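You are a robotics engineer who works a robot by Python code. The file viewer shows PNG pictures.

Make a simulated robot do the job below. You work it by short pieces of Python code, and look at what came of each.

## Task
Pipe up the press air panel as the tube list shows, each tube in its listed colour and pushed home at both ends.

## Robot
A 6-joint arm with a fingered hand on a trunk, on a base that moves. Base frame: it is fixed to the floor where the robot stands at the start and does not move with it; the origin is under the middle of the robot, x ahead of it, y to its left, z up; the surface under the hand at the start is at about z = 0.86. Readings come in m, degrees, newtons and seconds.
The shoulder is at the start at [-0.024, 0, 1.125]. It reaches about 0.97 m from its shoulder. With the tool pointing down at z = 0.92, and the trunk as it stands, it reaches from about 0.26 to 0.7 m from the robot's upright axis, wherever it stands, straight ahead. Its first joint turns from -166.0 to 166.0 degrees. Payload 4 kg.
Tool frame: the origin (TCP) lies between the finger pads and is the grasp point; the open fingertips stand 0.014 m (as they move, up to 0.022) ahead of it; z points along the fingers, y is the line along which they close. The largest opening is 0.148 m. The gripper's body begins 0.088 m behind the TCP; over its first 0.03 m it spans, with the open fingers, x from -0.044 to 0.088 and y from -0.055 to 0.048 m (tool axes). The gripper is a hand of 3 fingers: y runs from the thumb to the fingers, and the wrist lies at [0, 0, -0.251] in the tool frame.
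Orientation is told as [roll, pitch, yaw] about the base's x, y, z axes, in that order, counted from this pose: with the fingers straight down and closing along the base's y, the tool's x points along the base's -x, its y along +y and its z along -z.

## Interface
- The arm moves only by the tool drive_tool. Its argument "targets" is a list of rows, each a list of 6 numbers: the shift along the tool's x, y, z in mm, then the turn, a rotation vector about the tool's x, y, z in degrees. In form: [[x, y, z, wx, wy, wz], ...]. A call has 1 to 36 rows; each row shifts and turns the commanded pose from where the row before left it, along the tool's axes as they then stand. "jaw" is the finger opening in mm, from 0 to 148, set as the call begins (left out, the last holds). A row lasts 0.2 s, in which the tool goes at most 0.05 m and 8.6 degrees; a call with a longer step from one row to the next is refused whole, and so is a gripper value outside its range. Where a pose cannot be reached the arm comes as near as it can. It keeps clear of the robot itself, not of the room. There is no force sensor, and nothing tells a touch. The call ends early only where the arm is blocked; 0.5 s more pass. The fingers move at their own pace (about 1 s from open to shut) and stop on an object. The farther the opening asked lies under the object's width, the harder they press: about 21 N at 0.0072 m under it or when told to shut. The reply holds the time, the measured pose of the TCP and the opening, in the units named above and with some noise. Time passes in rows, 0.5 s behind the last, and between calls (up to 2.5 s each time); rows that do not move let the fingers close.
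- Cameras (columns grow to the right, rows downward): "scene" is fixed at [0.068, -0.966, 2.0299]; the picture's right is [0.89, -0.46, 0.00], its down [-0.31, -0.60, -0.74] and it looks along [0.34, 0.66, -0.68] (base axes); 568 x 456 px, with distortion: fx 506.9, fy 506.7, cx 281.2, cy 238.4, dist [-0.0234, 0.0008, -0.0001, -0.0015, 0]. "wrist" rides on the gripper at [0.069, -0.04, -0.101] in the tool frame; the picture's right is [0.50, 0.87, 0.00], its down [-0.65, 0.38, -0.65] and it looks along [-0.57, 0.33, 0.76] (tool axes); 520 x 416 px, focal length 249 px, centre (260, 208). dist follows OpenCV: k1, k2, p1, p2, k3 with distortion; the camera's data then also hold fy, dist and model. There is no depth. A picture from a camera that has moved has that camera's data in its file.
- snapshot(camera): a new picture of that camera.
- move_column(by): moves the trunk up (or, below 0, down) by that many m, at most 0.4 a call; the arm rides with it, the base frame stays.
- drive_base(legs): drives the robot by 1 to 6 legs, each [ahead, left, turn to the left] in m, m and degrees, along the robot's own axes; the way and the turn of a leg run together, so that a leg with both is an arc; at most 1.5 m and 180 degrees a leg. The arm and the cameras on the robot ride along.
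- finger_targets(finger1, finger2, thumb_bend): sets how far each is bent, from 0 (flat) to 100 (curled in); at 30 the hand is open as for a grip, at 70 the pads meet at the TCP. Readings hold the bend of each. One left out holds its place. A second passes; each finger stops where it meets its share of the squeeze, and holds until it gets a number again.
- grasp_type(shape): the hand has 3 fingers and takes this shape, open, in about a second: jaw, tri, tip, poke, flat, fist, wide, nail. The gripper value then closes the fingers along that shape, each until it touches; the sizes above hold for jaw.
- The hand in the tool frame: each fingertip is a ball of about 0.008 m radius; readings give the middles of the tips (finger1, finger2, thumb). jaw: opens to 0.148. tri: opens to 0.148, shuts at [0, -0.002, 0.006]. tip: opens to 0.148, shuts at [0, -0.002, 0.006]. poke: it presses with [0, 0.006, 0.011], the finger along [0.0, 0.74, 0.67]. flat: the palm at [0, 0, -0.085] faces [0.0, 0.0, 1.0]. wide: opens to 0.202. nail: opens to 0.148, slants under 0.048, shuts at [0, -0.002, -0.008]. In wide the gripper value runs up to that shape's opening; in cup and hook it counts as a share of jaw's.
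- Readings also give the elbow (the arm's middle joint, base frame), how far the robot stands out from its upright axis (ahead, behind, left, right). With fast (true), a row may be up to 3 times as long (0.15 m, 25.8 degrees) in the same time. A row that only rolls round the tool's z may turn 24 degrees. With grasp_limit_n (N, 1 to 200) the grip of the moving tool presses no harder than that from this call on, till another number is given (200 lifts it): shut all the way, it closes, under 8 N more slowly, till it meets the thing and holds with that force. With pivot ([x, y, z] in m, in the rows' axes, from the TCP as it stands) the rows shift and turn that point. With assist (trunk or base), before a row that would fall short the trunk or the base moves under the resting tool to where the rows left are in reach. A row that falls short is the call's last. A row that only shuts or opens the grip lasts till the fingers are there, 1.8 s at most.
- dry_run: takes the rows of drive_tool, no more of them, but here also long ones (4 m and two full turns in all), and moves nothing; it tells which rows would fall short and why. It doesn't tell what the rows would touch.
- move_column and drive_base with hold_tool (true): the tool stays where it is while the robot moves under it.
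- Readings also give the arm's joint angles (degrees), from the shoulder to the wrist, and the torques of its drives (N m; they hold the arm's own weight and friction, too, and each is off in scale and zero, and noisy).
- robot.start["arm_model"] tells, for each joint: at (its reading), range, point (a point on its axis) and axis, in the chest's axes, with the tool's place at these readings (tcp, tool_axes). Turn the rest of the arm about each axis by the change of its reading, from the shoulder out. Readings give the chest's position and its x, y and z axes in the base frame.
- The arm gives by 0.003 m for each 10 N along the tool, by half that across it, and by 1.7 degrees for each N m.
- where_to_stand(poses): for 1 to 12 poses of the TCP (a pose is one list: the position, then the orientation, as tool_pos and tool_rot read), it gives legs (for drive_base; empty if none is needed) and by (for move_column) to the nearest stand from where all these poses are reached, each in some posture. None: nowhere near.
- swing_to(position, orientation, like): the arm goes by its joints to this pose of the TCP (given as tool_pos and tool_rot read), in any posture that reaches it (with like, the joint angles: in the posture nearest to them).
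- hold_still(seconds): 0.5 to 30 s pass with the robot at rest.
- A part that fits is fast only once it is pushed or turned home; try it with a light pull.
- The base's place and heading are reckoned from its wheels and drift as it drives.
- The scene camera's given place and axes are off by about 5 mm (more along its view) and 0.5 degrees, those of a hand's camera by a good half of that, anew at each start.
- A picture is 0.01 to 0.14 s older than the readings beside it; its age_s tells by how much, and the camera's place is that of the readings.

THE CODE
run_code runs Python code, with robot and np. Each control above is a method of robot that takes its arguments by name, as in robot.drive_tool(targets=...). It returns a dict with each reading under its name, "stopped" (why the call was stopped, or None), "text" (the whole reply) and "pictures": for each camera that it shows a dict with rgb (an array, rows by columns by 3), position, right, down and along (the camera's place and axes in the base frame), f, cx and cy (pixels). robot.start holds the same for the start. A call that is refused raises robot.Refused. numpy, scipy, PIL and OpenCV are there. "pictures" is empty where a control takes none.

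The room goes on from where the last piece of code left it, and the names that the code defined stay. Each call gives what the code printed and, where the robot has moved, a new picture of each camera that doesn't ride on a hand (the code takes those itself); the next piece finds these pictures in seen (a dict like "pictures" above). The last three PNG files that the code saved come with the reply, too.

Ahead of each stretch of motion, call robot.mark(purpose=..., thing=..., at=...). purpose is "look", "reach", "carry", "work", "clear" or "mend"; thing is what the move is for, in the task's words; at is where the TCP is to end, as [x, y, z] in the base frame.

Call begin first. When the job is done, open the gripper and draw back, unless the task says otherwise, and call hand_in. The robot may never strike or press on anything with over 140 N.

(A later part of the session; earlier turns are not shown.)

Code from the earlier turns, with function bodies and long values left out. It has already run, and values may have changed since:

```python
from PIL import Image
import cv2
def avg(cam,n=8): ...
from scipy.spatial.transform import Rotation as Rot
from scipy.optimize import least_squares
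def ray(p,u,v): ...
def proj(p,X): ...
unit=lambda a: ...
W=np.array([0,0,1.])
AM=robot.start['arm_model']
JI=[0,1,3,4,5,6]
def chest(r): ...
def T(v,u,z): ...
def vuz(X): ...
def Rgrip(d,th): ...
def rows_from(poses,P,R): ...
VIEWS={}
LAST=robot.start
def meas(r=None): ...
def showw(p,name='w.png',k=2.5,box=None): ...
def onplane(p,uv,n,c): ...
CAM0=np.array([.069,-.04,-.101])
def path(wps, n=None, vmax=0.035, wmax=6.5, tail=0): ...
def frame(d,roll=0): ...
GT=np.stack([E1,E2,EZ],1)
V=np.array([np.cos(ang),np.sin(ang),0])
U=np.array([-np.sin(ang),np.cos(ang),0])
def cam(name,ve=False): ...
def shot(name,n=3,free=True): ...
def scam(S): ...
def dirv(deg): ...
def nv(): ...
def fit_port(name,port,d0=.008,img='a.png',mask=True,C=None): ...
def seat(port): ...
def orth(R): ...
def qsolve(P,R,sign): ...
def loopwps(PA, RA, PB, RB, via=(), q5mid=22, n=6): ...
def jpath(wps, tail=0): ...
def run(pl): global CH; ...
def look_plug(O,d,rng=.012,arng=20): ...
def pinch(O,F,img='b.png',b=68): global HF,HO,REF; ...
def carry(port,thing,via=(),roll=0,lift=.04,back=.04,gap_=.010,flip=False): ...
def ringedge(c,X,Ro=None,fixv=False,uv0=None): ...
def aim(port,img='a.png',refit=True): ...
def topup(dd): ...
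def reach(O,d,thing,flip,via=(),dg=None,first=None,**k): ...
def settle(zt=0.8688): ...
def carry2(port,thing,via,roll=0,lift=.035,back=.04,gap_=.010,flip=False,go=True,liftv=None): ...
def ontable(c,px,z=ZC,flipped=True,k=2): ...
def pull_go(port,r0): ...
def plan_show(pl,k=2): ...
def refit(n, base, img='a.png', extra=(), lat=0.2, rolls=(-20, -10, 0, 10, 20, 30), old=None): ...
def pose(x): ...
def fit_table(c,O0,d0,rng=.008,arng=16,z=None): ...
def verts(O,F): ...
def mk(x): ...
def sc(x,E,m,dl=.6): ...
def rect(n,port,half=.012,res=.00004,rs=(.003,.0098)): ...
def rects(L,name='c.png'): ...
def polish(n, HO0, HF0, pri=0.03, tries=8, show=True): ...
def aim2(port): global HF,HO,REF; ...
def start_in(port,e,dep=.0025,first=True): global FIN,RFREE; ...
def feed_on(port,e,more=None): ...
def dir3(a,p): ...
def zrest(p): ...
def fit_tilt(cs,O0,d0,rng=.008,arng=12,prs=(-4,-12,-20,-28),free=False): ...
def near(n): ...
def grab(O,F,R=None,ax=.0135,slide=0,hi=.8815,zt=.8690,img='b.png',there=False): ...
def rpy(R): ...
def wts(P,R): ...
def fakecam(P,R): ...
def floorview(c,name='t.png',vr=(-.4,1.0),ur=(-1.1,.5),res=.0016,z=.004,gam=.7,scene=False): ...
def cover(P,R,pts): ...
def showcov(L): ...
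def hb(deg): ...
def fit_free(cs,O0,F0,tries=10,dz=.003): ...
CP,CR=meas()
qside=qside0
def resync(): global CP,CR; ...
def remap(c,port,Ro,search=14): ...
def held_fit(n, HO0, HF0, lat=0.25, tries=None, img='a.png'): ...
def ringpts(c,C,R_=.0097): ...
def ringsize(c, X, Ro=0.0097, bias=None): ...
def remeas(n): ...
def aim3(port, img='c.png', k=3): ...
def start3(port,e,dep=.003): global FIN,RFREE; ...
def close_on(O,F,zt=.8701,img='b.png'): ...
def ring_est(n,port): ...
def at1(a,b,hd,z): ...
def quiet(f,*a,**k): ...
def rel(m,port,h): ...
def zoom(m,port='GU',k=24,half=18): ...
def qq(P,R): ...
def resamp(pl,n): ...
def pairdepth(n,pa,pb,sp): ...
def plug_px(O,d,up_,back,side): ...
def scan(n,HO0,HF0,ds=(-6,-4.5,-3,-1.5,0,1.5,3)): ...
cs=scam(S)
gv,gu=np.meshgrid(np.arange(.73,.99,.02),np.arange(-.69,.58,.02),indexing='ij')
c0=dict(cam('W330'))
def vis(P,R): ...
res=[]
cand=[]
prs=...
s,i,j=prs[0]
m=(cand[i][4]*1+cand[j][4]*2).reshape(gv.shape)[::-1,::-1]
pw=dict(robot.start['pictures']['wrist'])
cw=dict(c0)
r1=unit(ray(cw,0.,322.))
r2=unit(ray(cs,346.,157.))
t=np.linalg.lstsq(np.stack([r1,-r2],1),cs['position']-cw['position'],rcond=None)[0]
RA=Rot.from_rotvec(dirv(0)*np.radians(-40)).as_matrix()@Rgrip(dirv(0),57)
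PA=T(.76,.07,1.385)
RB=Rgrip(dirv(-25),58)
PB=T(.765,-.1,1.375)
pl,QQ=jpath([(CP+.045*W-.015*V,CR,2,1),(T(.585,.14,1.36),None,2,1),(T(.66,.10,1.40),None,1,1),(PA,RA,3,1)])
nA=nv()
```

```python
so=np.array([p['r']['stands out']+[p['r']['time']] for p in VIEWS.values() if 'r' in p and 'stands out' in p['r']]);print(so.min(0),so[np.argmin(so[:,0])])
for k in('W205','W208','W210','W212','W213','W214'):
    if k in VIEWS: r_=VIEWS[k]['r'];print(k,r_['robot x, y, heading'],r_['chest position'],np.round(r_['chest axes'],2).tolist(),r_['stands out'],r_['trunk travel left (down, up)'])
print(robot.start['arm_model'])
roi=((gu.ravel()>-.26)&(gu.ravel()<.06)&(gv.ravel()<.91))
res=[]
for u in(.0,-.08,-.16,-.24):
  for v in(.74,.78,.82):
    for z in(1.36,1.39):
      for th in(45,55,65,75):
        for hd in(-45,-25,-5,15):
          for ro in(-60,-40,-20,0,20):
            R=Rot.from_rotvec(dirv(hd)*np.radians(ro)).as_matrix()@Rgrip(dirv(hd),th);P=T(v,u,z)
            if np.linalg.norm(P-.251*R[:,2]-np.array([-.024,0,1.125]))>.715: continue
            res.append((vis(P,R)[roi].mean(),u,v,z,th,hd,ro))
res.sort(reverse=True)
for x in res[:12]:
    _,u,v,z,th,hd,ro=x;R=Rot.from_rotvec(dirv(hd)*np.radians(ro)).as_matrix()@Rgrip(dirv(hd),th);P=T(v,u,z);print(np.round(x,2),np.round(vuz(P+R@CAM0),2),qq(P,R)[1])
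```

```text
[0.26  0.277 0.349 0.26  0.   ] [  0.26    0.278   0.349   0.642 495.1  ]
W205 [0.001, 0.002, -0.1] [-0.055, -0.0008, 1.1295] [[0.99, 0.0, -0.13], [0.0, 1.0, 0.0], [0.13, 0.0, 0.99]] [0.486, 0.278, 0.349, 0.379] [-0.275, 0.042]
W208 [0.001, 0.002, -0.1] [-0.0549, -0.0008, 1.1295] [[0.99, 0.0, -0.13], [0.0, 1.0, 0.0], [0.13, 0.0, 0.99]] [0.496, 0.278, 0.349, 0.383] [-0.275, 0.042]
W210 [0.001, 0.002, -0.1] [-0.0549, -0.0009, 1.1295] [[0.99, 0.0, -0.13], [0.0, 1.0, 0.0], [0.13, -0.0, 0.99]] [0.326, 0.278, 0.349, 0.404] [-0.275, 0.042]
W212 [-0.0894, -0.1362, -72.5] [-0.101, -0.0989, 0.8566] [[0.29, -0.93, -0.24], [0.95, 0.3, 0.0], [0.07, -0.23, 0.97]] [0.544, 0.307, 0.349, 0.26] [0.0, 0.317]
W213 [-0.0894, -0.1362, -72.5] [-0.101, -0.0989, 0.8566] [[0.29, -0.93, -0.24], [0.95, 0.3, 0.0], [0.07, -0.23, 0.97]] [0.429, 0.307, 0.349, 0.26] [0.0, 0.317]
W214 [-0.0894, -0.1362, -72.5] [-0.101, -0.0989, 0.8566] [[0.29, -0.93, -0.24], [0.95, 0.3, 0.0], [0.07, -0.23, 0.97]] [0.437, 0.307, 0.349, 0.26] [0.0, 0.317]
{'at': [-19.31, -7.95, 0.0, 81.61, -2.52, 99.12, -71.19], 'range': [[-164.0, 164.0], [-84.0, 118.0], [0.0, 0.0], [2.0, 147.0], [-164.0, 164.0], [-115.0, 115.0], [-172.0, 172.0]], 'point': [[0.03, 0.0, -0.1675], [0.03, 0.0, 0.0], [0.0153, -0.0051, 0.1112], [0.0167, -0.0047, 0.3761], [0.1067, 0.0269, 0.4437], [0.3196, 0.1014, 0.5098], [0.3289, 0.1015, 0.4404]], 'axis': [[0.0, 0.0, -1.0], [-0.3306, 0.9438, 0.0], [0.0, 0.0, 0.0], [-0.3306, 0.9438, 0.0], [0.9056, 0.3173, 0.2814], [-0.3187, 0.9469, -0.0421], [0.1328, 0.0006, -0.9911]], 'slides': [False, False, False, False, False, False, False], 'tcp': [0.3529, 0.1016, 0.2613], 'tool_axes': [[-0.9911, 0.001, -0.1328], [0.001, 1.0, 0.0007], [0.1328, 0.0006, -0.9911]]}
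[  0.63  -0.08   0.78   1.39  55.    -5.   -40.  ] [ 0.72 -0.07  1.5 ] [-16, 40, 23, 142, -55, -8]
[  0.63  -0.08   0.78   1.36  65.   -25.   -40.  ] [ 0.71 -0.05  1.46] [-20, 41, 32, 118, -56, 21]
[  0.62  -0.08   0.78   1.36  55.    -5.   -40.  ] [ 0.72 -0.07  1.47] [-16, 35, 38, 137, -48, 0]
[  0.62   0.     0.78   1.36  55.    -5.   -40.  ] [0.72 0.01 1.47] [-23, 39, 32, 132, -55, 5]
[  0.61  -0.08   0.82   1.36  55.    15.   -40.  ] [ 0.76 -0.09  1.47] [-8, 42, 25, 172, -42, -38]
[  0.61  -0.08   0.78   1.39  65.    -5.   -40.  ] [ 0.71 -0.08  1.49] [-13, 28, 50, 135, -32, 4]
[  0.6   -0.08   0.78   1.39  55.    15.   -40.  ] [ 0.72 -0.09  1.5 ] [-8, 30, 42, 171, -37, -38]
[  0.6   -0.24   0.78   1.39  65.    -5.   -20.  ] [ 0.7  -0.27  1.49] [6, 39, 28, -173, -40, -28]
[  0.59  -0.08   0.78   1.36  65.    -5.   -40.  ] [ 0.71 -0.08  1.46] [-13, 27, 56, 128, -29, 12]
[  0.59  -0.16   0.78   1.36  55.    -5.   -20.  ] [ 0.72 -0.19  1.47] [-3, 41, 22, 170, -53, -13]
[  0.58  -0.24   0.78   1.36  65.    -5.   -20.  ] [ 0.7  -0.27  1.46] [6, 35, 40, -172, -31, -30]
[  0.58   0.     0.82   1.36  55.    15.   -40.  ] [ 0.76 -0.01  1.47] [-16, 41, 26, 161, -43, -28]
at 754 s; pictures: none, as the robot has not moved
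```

```python
roi=((gu.ravel()>-.24)&(gu.ravel()<-.02)&(gv.ravel()<.88))
res=[]
for u in(.04,-.02,-.08,-.14,-.2,-.26):
  for v in(.74,.77,.80,.83):
    for z in(1.36,):
      for th in(45,55,65,75):
        for hd in(-45,-30,-15,0,15):
          for ro in(-60,-40,-20,0,20):
            R=Rot.from_rotvec(dirv(hd)*np.radians(ro)).as_matrix()@Rgrip(dirv(hd),th);P=T(v,u,z)
            if np.linalg.norm(P-.251*R[:,2]-np.array([-.024,0,1.125]))>.712: continue
            res.append((vis(P,R)[roi].mean(),u,v,z,th,hd,ro))
res.sort(reverse=True);k=0
for x in res[:40]:
    _,u,v,z,th,hd,ro=x;R=Rot.from_rotvec(dirv(hd)*np.radians(ro)).as_matrix()@Rgrip(dirv(hd),th);P=T(v,u,z);q=qq(P,R)[1]
    if 60<q[3]<158:
        print(np.round(x,2),np.round(vuz(P+R@CAM0),2),q);k+=1
        if k<4: m=vis(P,R).reshape(gv.shape)[::-1,::-1];print('\n'.join(''.join('.#'[int(t)] for t in row) for row in m))
```

```text
[  0.88  -0.08   0.77   1.36  65.   -30.   -40.  ] [ 0.7  -0.04  1.46] [-21, 44, 26, 116, -63, 22]
..........................................####...........#######
.........................................#####...........#######
.........................................#####..........########
..................................##....######..........########
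.................................####...######..........########
...............................#######..#######.........########
..............................#########.#######.........########
.............................##################.........########
.............................################...........########
..............................##############...........#########
..............................############......................
...............................#########........................
................................######................##########
[  0.86  -0.08   0.8    1.36  55.     0.   -40.  ] [ 0.74 -0.07  1.47] [-14, 39, 30, 146, -46, -10]
.....................................#####.........#############
.....................................#####.........#############
.....................................######.........############
.....................................######.........############
................................#....#######.........###########
...............................####..######..........###########
...............................###########..........############
..............................############..........############
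.............................############..........############.
.............................###########..........############..
............................###########...........##########....
...........................############..........##########.....
.............................#########...........#########......
[  0.84  -0.08   0.77   1.36  65.   -15.   -40.  ] [ 0.7  -0.06  1.46] [-17, 30, 53, 118, -41, 23]
.......................................#####..........##########
.......................................######.........##########
.................................#....#######.........##########
................................###...#######.........##########
................................#####.#######.........##########
...............................#############..........##########
..............................#############............#########
.............................#############............##########
............................#############............###########
.............................###########............############
..............................#########.........................
...............................#######..........................
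................................#####............############...
[  0.83   0.04   0.77   1.36  55.    15.   -60.  ] [0.7  0.07 1.47] [-24, 25, 62, 113, -30, 5]
[  0.81  -0.08   0.77   1.36  55.     0.   -40.  ] [ 0.71 -0.07  1.47] [-14, 30, 48, 141, -40, -3]
[  0.8    0.04   0.8    1.36  55.     0.   -60.  ] [0.74 0.08 1.47] [-28, 44, 30, 116, -53, -1]
[  0.77   0.04   0.8    1.36  55.    15.   -60.  ] [0.73 0.07 1.47] [-23, 32, 51, 120, -32, -4]
[  0.77  -0.14   0.8    1.36  55.     0.   -40.  ] [ 0.74 -0.13  1.47] [-8, 40, 28, 153, -45, -18]
[  0.75  -0.08   0.77   1.36  55.   -15.   -40.  ] [ 0.71 -0.06  1.47] [-19, 41, 27, 130, -60, 7]
[  0.73   0.04   0.77   1.36  75.   -30.   -60.  ] [0.71 0.1  1.45] [-32, 43, 38, 96, -63, 22]
[  0.73   0.04   0.77   1.36  65.     0.   -60.  ] [0.7  0.07 1.46] [-26, 27, 63, 98, -36, 22]
[  0.73   0.04   0.77   1.36  65.   -15.   -60.  ] [0.71 0.09 1.46] [-31, 38, 44, 102, -57, 18]
[  0.73  -0.08   0.8    1.36  65.   -15.   -40.  ] [ 0.73 -0.06  1.46] [-17, 38, 38, 124, -44, 15]
[  0.73  -0.08   0.77   1.36  65.     0.   -40.  ] [ 0.7  -0.08  1.46] [-11, 24, 62, 134, -22, 5]
[  0.72  -0.14   0.77   1.36  65.     0.   -40.  ] [ 0.7  -0.14  1.46] [-5, 25, 61, 150, -18, -11]
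[  0.72  -0.14   0.77   1.36  65.   -15.   -40.  ] [ 0.7  -0.12  1.46] [-11, 29, 53, 123, -35, 18]
[  0.7   -0.02   0.77   1.36  55.     0.   -40.  ] [ 0.71 -0.01  1.47] [-20, 31, 46, 135, -44, 3]
[  0.7   -0.14   0.77   1.36  65.   -30.   -40.  ] [ 0.7  -0.1   1.46] [-16, 41, 32, 118, -57, 21]
[  0.68   0.04   0.8    1.36  65.     0.   -60.  ] [0.73 0.07 1.46] [-25, 33, 52, 105, -37, 14]
[  0.68  -0.02   0.77   1.36  65.   -15.   -40.  ] [ 0.7  -0.    1.46] [-23, 32, 50, 115, -47, 26]
[  0.67   0.04   0.77   1.36  75.   -15.   -60.  ] [0.69 0.08 1.45] [-28, 30, 61, 89, -44, 33]
[  0.66   0.04   0.77   1.36  55.   -15.     0.  ] [ 0.69 -0.01  1.45] [-22, 38, 27, 154, -58, 28]
[  0.66  -0.02   0.8    1.36  55.     0.   -40.  ] [ 0.74 -0.01  1.47] [-20, 41, 26, 141, -51, -6]
[  0.66  -0.02   0.77   1.36  45.    15.   -40.  ] [ 0.73 -0.02  1.48] [-17, 33, 37, 153, -50, -21]
[  0.65   0.04   0.8    1.36  45.    15.   -60.  ] [0.74 0.08 1.47] [-26, 41, 32, 125, -50, -13]
[  0.65  -0.14   0.8    1.36  65.     0.   -40.  ] [ 0.73 -0.14  1.46] [-5, 31, 49, 155, -23, -17]
at 754 s; pictures: none, as the robot has not moved
```

```python
RB=Rot.from_rotvec(dirv(0)*np.radians(-40)).as_matrix()@Rgrip(dirv(0),56);PB=T(.798,-.08,1.368);print(qq(PB,RB))
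robot.mark(purpose='look',thing='right ends of the two tubes behind the panel',at=[float(x) for x in PB])
r=run(path([(PB,RB,5)]))
nB=nv();shot(nB,8);showw(VIEWS[nB],'a.png',2.4)
floorview(cam(nB),'t.png',vr=(.6,1.05),ur=(-.8,.5),res=.001,z=.865,gam=.6);
```

```text
[[-14, 38, 31, -34, 45, 169], [-14, 38, 31, 146, -45, -11]]
t 755.7 stop None tcp [ 0.796  -0.0822  1.3683] err mm [-2.  -2.2  0.3] deg [ 0.1  -0.15 -0.06] q [-13.3  37.2  33.4 145.8 -44.1  -9.7] tq [ -0.94 -23.96  -7.9   -0.41   0.99   0.13] bend [62.0, 62.0, 94.0] op 0.0263
at 756 s; pictures: scene, a.png, t.png
```

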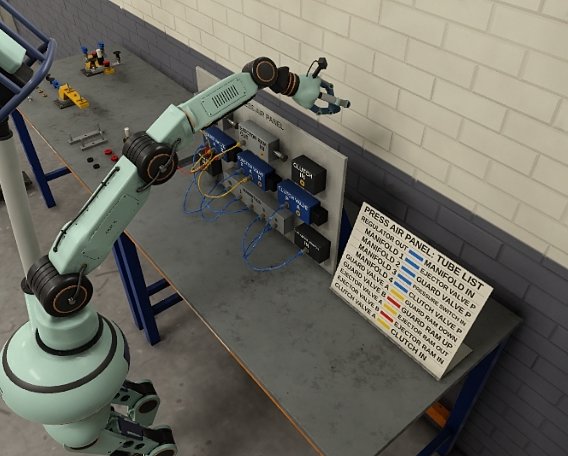

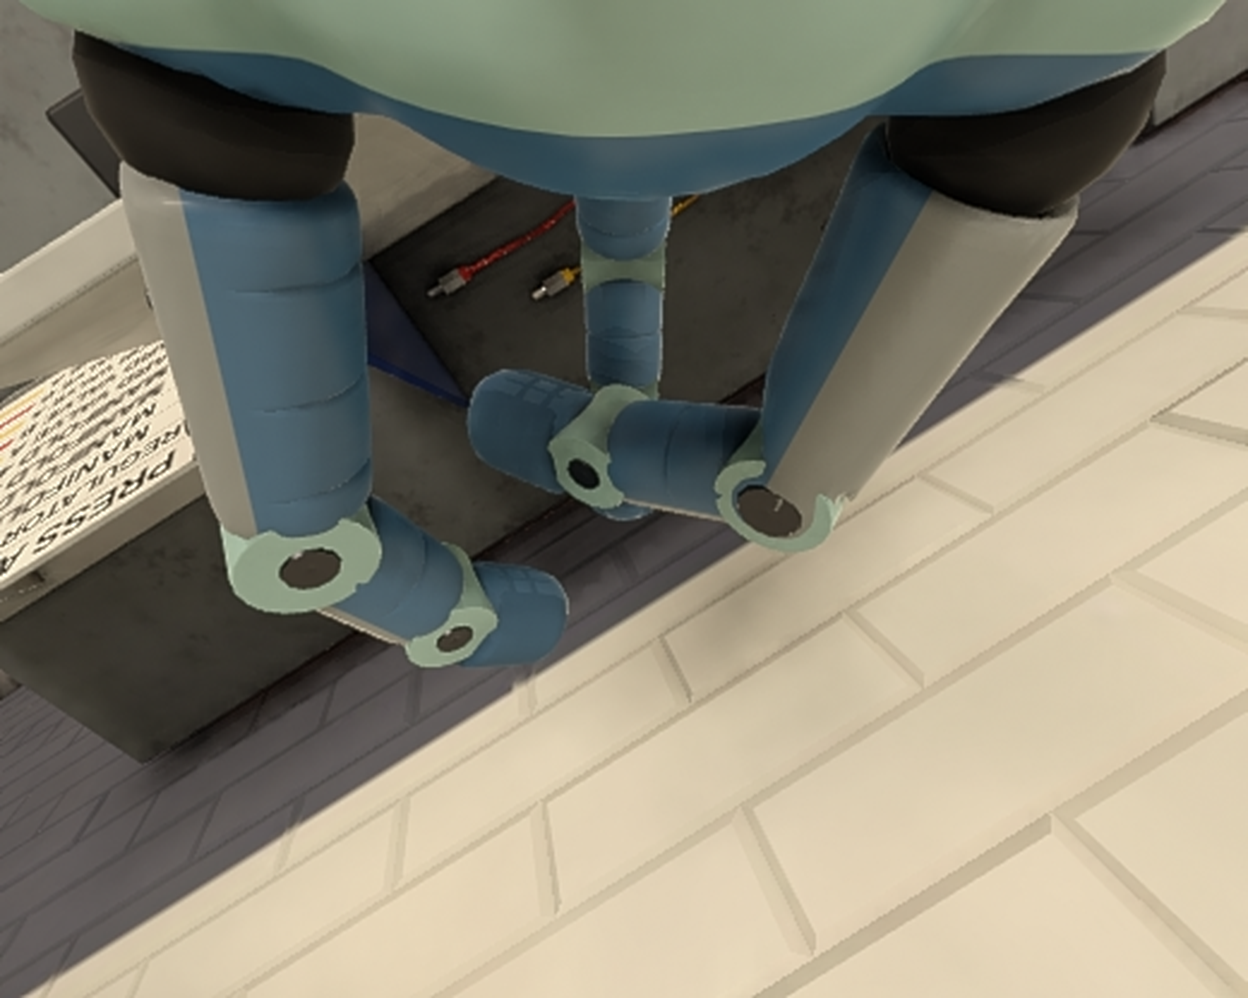

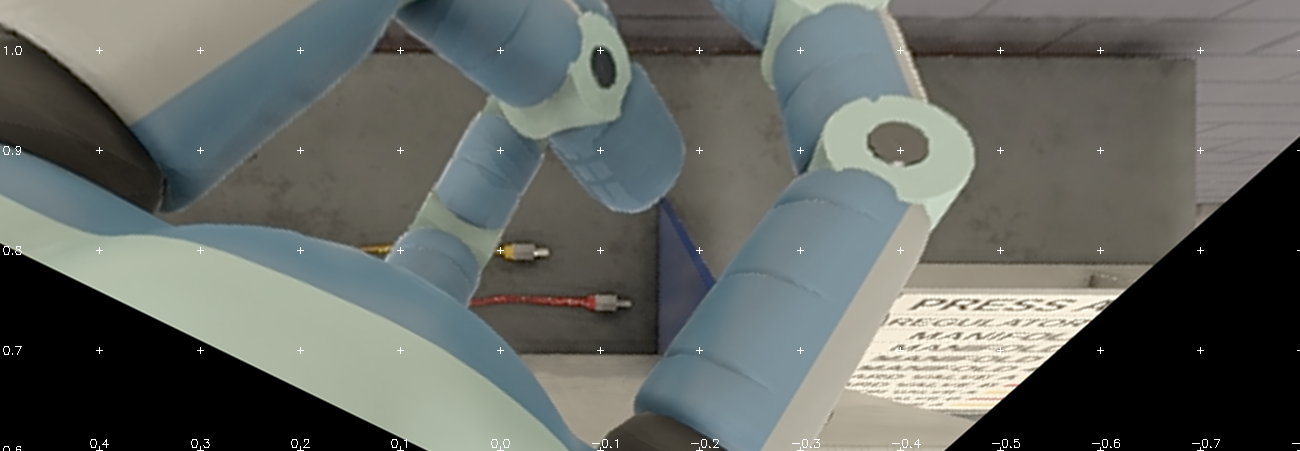

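```python
ims=[]
ks=[k for k in VIEWS if k[1:].isdigit() and 205<=int(k[1:])<=220];print([(k,round(VIEWS[k]['r']['time'])) for k in ks])
def g(k): 
    im=((np.clip(VIEWS[k]['rgb'],0,255)/255)**.75*255).astype(np.uint8)[::-1,::-1].copy();cv2.putText(im,k,(5,410),0,.7,(255,255,0),2);return im
rowsI=[np.hstack([g(k) for k in ks[i:i+3]]+[np.zeros((416,520,3),np.uint8)]*(3-len(ks[i:i+3]))) for i in range(0,len(ks),3)]
Image.fromarray(np.vstack(rowsI[:3])).save('a.png');Image.fromarray(np.vstack(rowsI[3:])).save('b.png')
S=avg('scene',6);Image.fromarray(((np.clip(S['rgb'],0,255)/255)**.6*255).astype(np.uint8)[230:,:]).resize((1420,565),Image.BICUBIC).save('c.png')
```

```text
[('W205', 463), ('W206', 463), ('W207', 474), ('W208', 474), ('W209', 482), ('W210', 485), ('W211', 495), ('W212', 510), ('W213', 516), ('W214', 518), ('W215', 519), ('W216', 521), ('W217', 523), ('W218', 525), ('W219', 536), ('W220', 540)]
at 756 s; pictures: a.png, b.png, c.png
```

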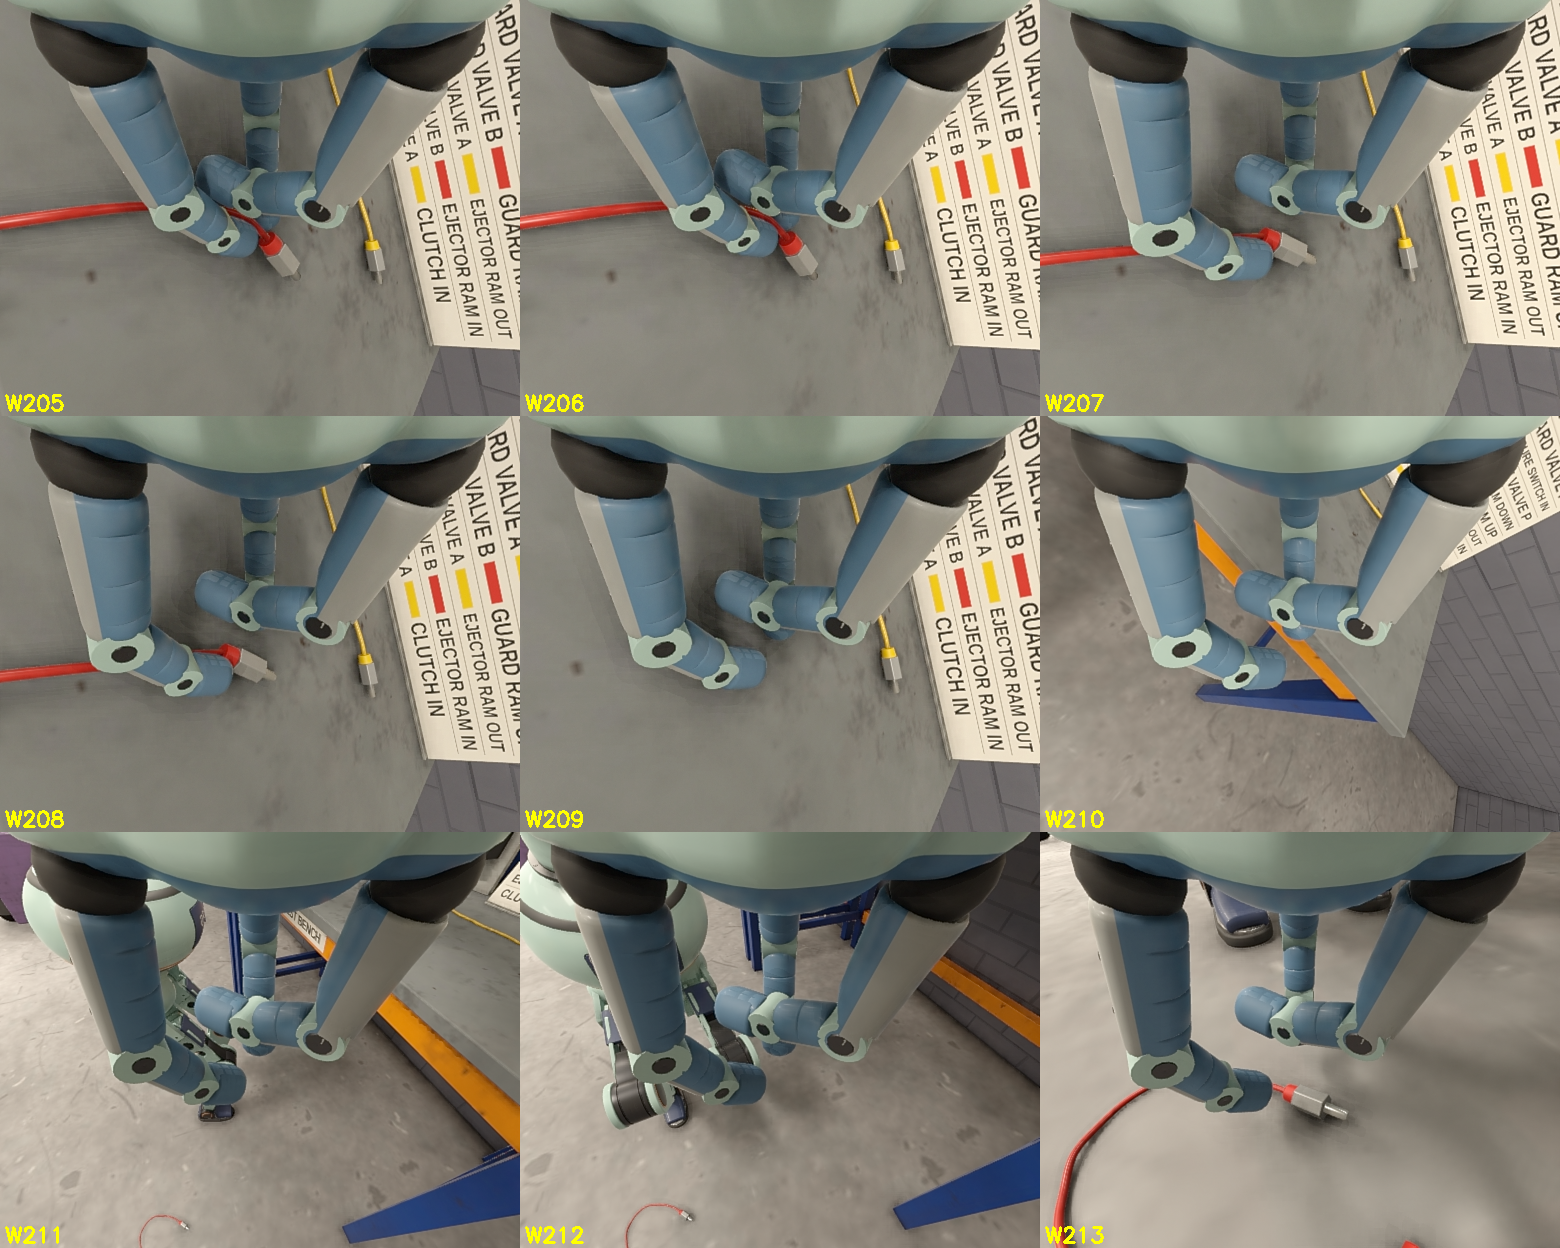

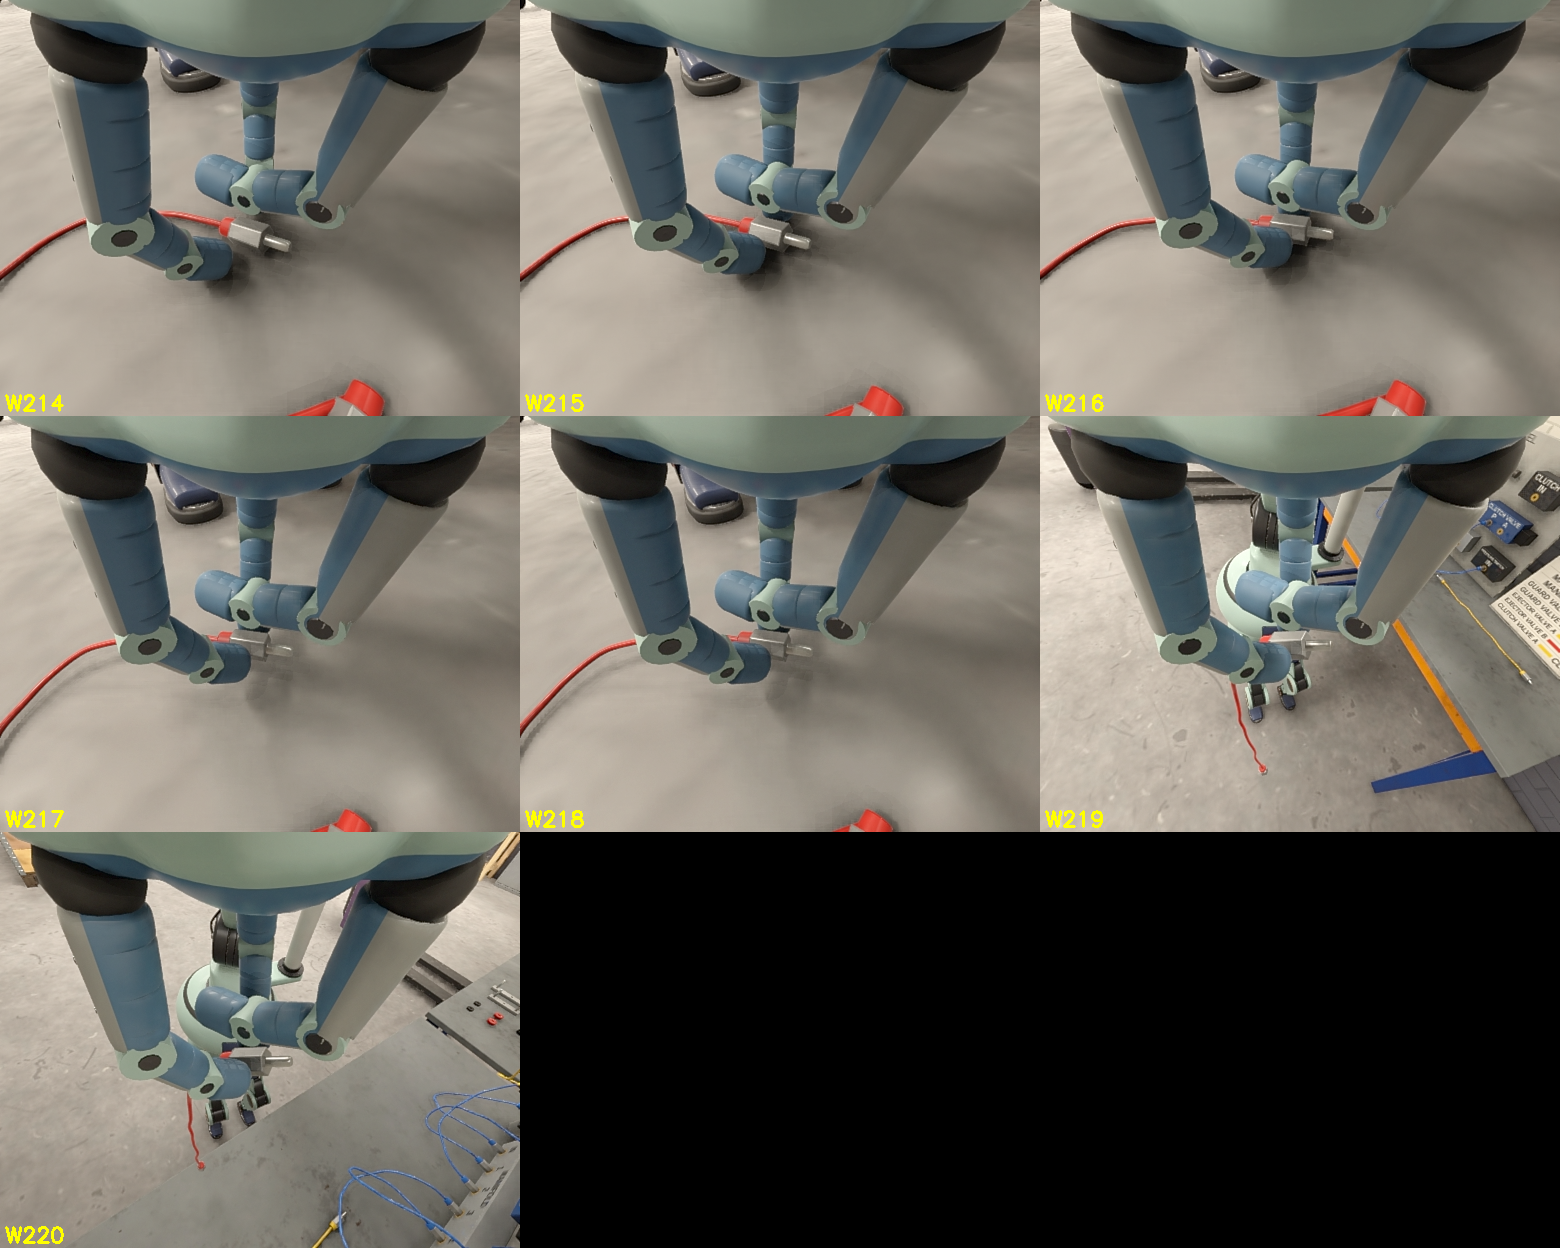

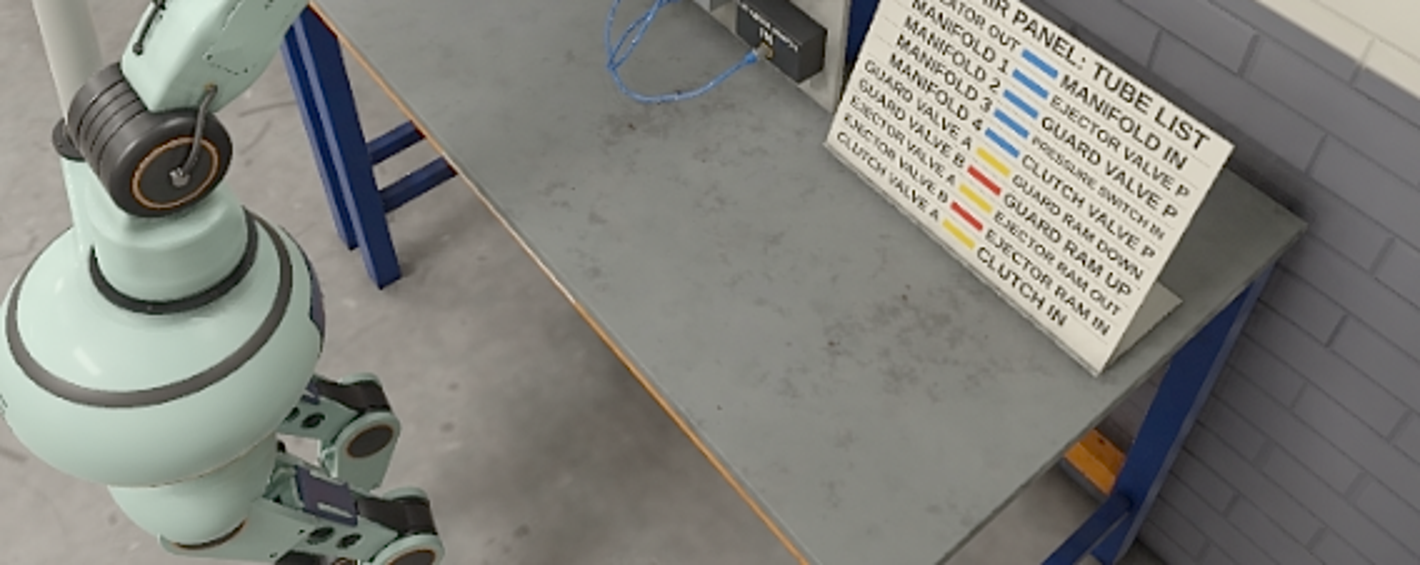

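```python
RBASE=np.diag([-1.,1,-1])
def rpy(R): return np.degrees(Rot.from_matrix(R@RBASE.T).as_euler('xyz')).tolist()
print(rpy(meas()[1]),LAST['tool_rot'])
def tool_dir(zdir,roll=0):
    z=unit(zdir);d=unit(z*[1,1,0]);th=np.degrees(np.arccos(-z[2]));R=Rgrip(d,th);return Rot.from_rotvec(z*np.radians(roll)).as_matrix()@R
for nme,P,zd in(('yellow',T(.798,-.025,.88),T(-.06,.15,-.19)),('red',T(.748,-.03,.88),T(-.11,.14,-.18)),('yellow down',T(.798,-.025,.88),T(0.01,0,-1)),('y front',T(.798,-.025,.88),T(.7,0,-.7))):
    R=tool_dir(zd);r=robot.where_to_stand(poses=[list(map(float,P))+rpy(R)]);print(nme,r['text'])
```

```text
[-56.2, 39.90000000000001, 101.9] [-56.2, 39.9, 101.9]
yellow legs: [[0.375, -0.15, 0.0], [0.0, 0.0, 15.0]]
by: -0.2
red legs: [[0.375, -0.15, 0.0], [0.0, 0.0, 15.0]]
by: -0.2
yellow down legs: [[0.3, 0.15, 0.0], [0.0, 0.0, 15.0]]
by: -0.2
y front legs: [[0.075, 0.075, 0.0]]
by: 0.0
at 756 s; pictures: scene
```

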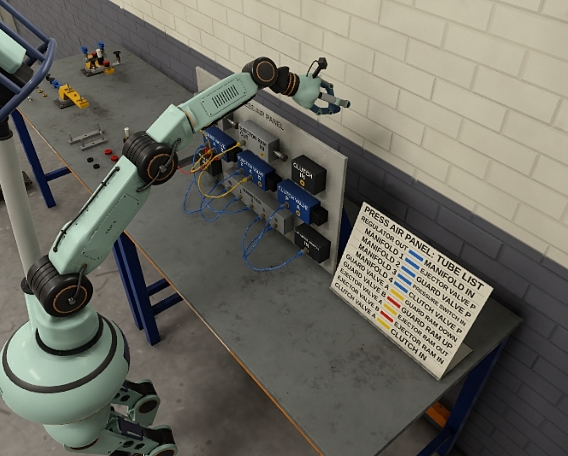

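```python
print(np.round(V,4),np.round(U,4),np.round(GT,3),np.round(CAM0,4))
S=avg('scene',6);cs=scam(S)
im=((np.clip(S['rgb'],0,255)/255)**.7*255).astype(np.uint8)[200:,:240];k=4;im=cv2.resize(im,None,fx=k,fy=k,interpolation=cv2.INTER_CUBIC)
def draw(X,col):
    uv=(proj(cs,np.array(X))-[0,200]+.5)*k;cv2.polylines(im,[uv.astype(int)],False,col,1)
a=np.linspace(0,2*np.pi,60)
for cx,z,r_,col in((-.08,.87,.2,(255,0,0)),(-.08,.82,.2,(255,255,0)),(0,0,.26,(0,255,255)),(-.08,.92,.165,(255,0,255))): draw(np.stack([cx+r_*np.cos(a),r_*np.sin(a),z+0*a],1),col)
Image.fromarray(im).save('a.png')
```

```text
[0.9778 0.2095 0.    ] [-0.2095  0.9778  0.    ] [[ 0.  1.  0.]
 [-1.  0.  0.]
 [ 0.  0.  1.]] [ 0.069 -0.04  -0.101]
at 756 s; pictures: a.png
```

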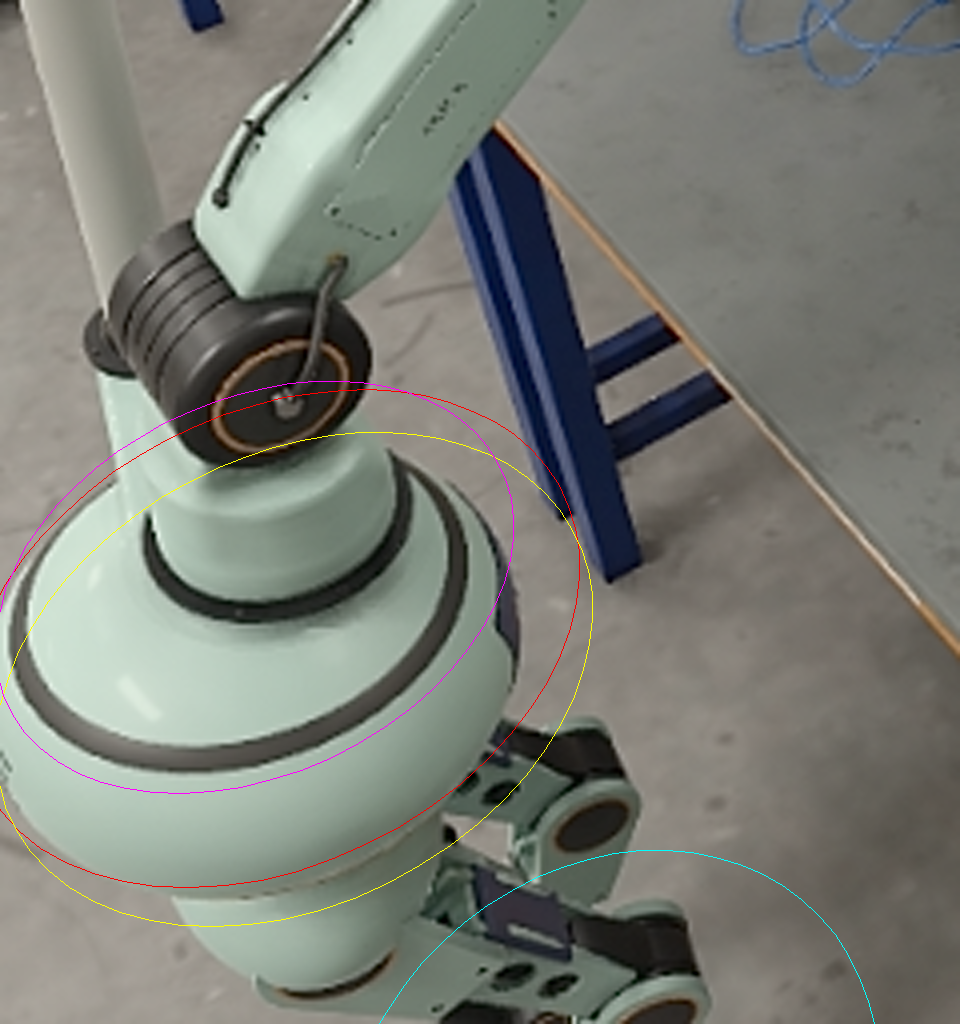

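```python
Y=np.array([0,1.,0])
for nme,px,ys in(('left knee',(147.5,406.3),(.03,.05,.07)),('right knee',(166.3,455),(-.13,-.15,-.17))):
    print(nme,[np.round(onplane(cs,np.array(px),Y,y),3).tolist() for y in ys])
# bulb silhouette
sil=np.array([(0,790),(50,860),(120,893),(200,900),(300,880),(400,825),(470,760),(515,690),(520,650),(500,560),(450,480)])/4+[0,200]
rays=[unit(ray(cs,*p)) for p in sil]
def f(x):
    c_=np.array([x[0],0,x[1]]);Sx=np.diag([1/x[2],1/x[2],1/x[3]]);o=Sx@(cs['position']-c_);return [np.linalg.norm(np.cross(o,unit(Sx@r)))-1 for r in rays]+[(x[0]-x[2]+.278)*5]
s=least_squares(f,[-.09,.85,.18,.12]);print(np.round(s.x,3),np.round(s.fun,3))
# left end frame: foot of front leg, cross bar
print('left front foot',np.round(vuz(onplane(cs,np.array([612,582])/4+[0,200],W,0)),3),np.round(vuz(onplane(cs,np.array([643,563])/4+[0,200],W,0)),3))
for px in((612,430),(615,462),(712,375),(730,398)): print('bar',[np.round(vuz(onplane(cs,np.array(px)/4+[0,200],U,u)),3).tolist() for u in(.52,.55)])
for px in((1045,565),(1120,493),(1135,505),(1075,565),(1258,280),(1100,565)):
    p=np.array(px)/2.5+[0,230];print('right',px,[np.round(vuz(onplane(cs,p,U,u)),3).tolist() for u in(-.64,-.67)])
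c=cam('W211');print('right front foot',np.round(vuz(onplane(c,np.array([519-347.,415-(1243-832)]),W,0)),3),np.round(vuz(onplane(c,np.array([519-343.,415-(1228-832)]),W,0)),3))
c=cam('W210');print('right front foot',np.round(vuz(onplane(c,np.array([519-(1196-1040.),415-(694-416)]),W,0)),3),'corner',np.round(vuz(onplane(c,np.array([519-(1457-1040.),415-(787-416)]),W,0)),3))
floorview(cam('W210'),'t.png',vr=(-1.5,1.3),ur=(-3.5,0),res=.004,z=0,gam=.7);showw(VIEWS['W210'],'a.png',2.2)
```

```text
left knee [[0.063, 0.03, 0.418], [0.063, 0.05, 0.386], [0.063, 0.07, 0.354]]
right knee [[0.068, -0.13, 0.349], [0.068, -0.15, 0.389], [0.068, -0.17, 0.429]]
[-0.103  0.831  0.175  0.08 ] [-0.003  0.006  0.003 -0.004 -0.007 -0.012  0.004  0.029  0.008 -0.038  0.012  0.001]
left front foot [0.297 0.54  0.   ] [0.34  0.541 0.   ]
bar [[0.339, 0.52, 0.273], [0.348, 0.55, 0.237]]
bar [[0.332, 0.52, 0.221], [0.342, 0.55, 0.184]]
bar [[0.467, 0.52, 0.273], [0.479, 0.55, 0.237]]
bar [[0.483, 0.52, 0.221], [0.496, 0.55, 0.184]]
right (1045, 565) [[0.809, -0.64, 0.111], [0.722, -0.67, 0.287]]
right (1120, 493) [[0.996, -0.64, 0.106], [0.892, -0.67, 0.282]]
right (1135, 505) [[1.105, -0.64, -0.074], [0.991, -0.67, 0.118]]
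right (1075, 565) [[0.942, -0.64, -0.079], [0.843, -0.67, 0.114]]
right (1258, 280) [[1.159, -0.64, 0.537], [1.04, -0.67, 0.674]]
right (1100, 565) [[1.075, -0.64, -0.269], [0.964, -0.67, -0.059]]
right front foot [ 0.281 -0.685  0.   ] [ 0.29  -0.646  0.   ]
right front foot [ 0.292 -0.646  0.   ] corner [ 0.997 -2.857  0.   ]
at 756 s; pictures: t.png, a.png
```

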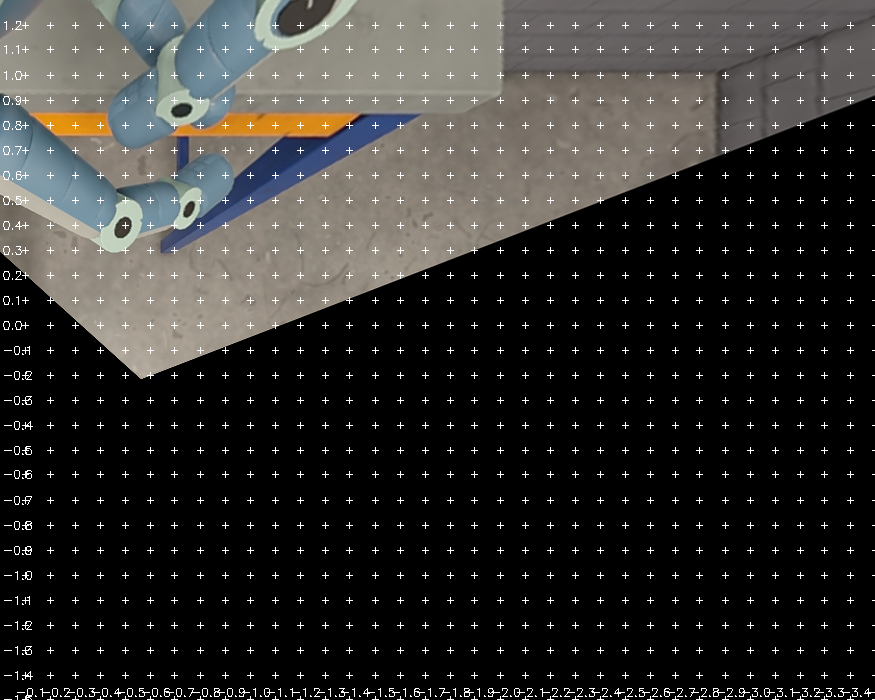

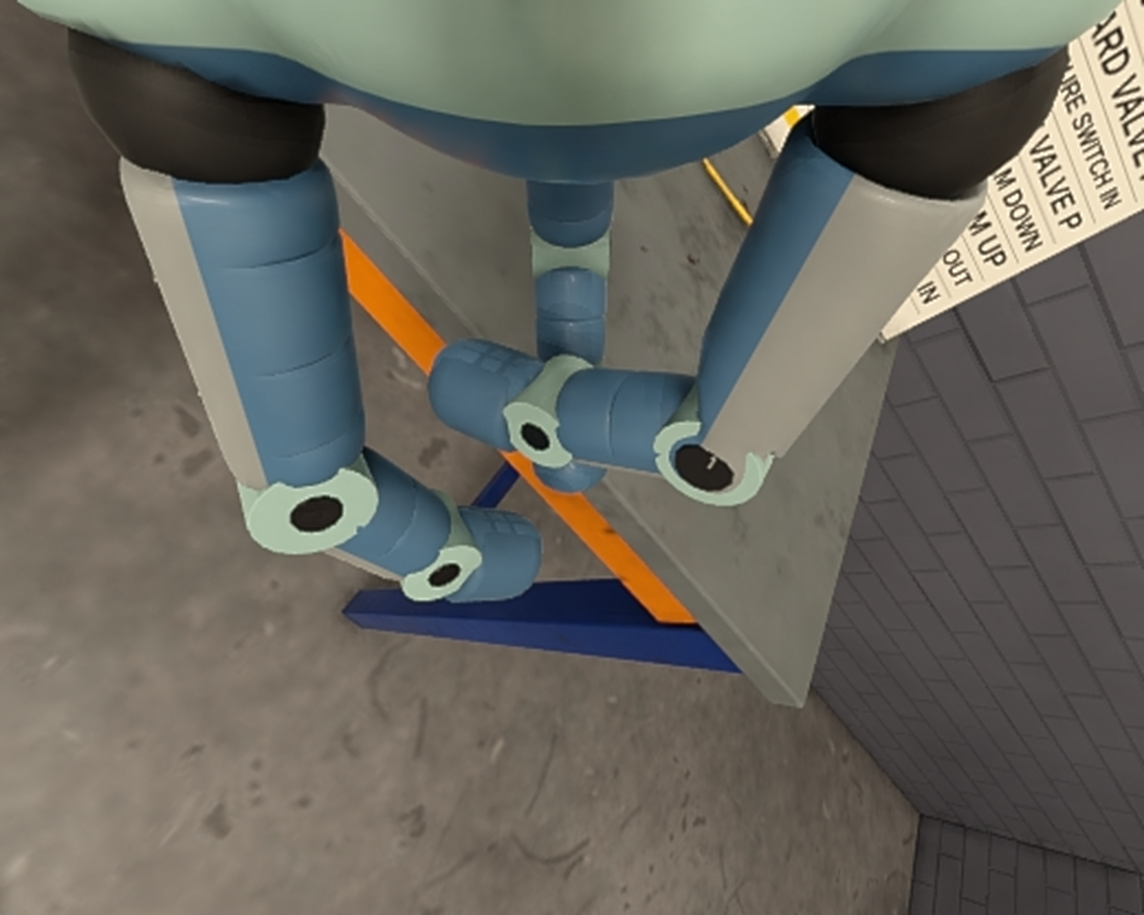

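```python
AX=[unit(np.array(AM['axis'][i],float)) for i in JI];PT=[np.array(AM['point'][i]) for i in JI];AT=np.array([AM['at'][i] for i in JI]);TCP0=np.array(AM['tcp']);TA0=np.array(AM['tool_axes']).T
def rod(a,t):
    K=np.array([[0,-a[2],a[1]],[a[2],0,-a[0]],[-a[1],a[0],0]]);return np.eye(3)+np.sin(t)*K+(1-np.cos(t))*K@K
def fk6(q,ch):
    Cp,Ca=ch;R=np.eye(3);t=np.zeros(3);pts=[];axs=[]
    for a,p,d_ in zip(AX,PT,np.radians(np.array(q)-AT)):
        pts.append(Cp+Ca@(R@p+t));axs.append(Ca@R@a);Ri=rod(a,d_);t=R@(p-Ri@p)+t;R=R@Ri
    return Cp+Ca@(R@TCP0+t),Ca@R@TA0,pts,axs
def fingers(tips_,kn=None):
    # spheres in tool axes for the three fingers, from their tips
    out=[]
    for tp,az in zip(tips_,(30,150,270)):
        e=np.array([np.cos(np.radians(az)),np.sin(np.radians(az)),0]);tp=np.array(tp);b=.036*e+[0,0,-.088];L=np.linalg.norm(tp-b);bow=np.sqrt(max(0,.108**2-L**2))*.42
        nrm=unit(e-(e@unit(tp-b))*unit(tp-b));k1=b+.5*(tp-b)+bow*nrm;k2=b+.8*(tp-b)+.62*bow*nrm
        out+=[(b,.016),(.5*(b+k1),.0125),(k1,.0125),(k2,.0105),(tp,.008)]
    return out
def hand_sph(tips_):
    return [(np.array([0,0,-.21]),.042),(np.array([0,0,-.17]),.04),(np.array([0,0,-.125]),.045),(np.array([.014,.008,-.108]),.036),(np.array([-.014,.008,-.108]),.036),(np.array([0,-.016,-.108]),.036),(CAM0+[.006,-.0035,-.008],.021),(.5*(CAM0+[0,0,-.17]),.015)]+fingers(tips_)
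def body(q,ch,hs):
    P,R,p,a=fk6(q,ch);sh,el,fo,wr=p[1],p[2],p[3],p[4];C=[];r=[]
    for X,ax,rr,h_ in((sh,a[1],.062,.022),(el,a[2],.056,.018),(wr,a[4],.046,.017)):
        C+=[X+h_*ax,X-h_*ax];r+=[rr,rr]
    for s in np.linspace(.2,.85,6): C.append(sh+s*(el-sh));r.append(.06-.008*s)
    f0=wr-a[3]*((wr-el)@a[3])
    for s in np.linspace(.12,.85,7): C.append(f0+s*(wr-f0));r.append(.052-.008*s)
    for x,rr in hs: C.append(P+R@x);r.append(rr)
    return np.array(C),np.array(r),P,R
qn=np.array(LAST['joint angles'])[JI];C,rr,P,R=body(qn,chest(LAST),hand_sph(LAST['fingertips']));print(np.round((P-meas()[0])*1000,1))
k=4;im=cv2.resize(((np.clip(S['rgb'],0,255)/255)**.7*255).astype(np.uint8)[30:330,20:370],None,fx=k,fy=k,interpolation=cv2.INTER_CUBIC)
for X,r_ in zip(C,rr):
    B=frame(unit(X-cs['position']));cir=X+r_*(np.outer(np.cos(a),B[:,1])+np.outer(np.sin(a),B[:,2]));cv2.polylines(im,[((proj(cs,cir)-[20,30]+.5)*k).astype(int)],False,(255,0,255),1)
Image.fromarray(im).save('a.png')
c=cam(nB);P,R=c['T'];im=cv2.resize(np.clip(c['rgb'],0,255).astype(np.uint8)[::-1,::-1],(1040,832)).copy()
for x,r_ in fingers(LAST['fingertips']):
    X=P+R@x;B=frame(unit(X-c['position']));cir=X+r_*(np.outer(np.cos(a),B[:,1])+np.outer(np.sin(a),B[:,2]));cv2.polylines(im,[((np.array([519,415])-proj(c,cir)+.5)*2).astype(int)],False,(255,0,255),1)
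Image.fromarray(im).save('b.png')
```

```text
[ 0.2  0.  -0.2]
at 756 s; pictures: a.png, b.png
```

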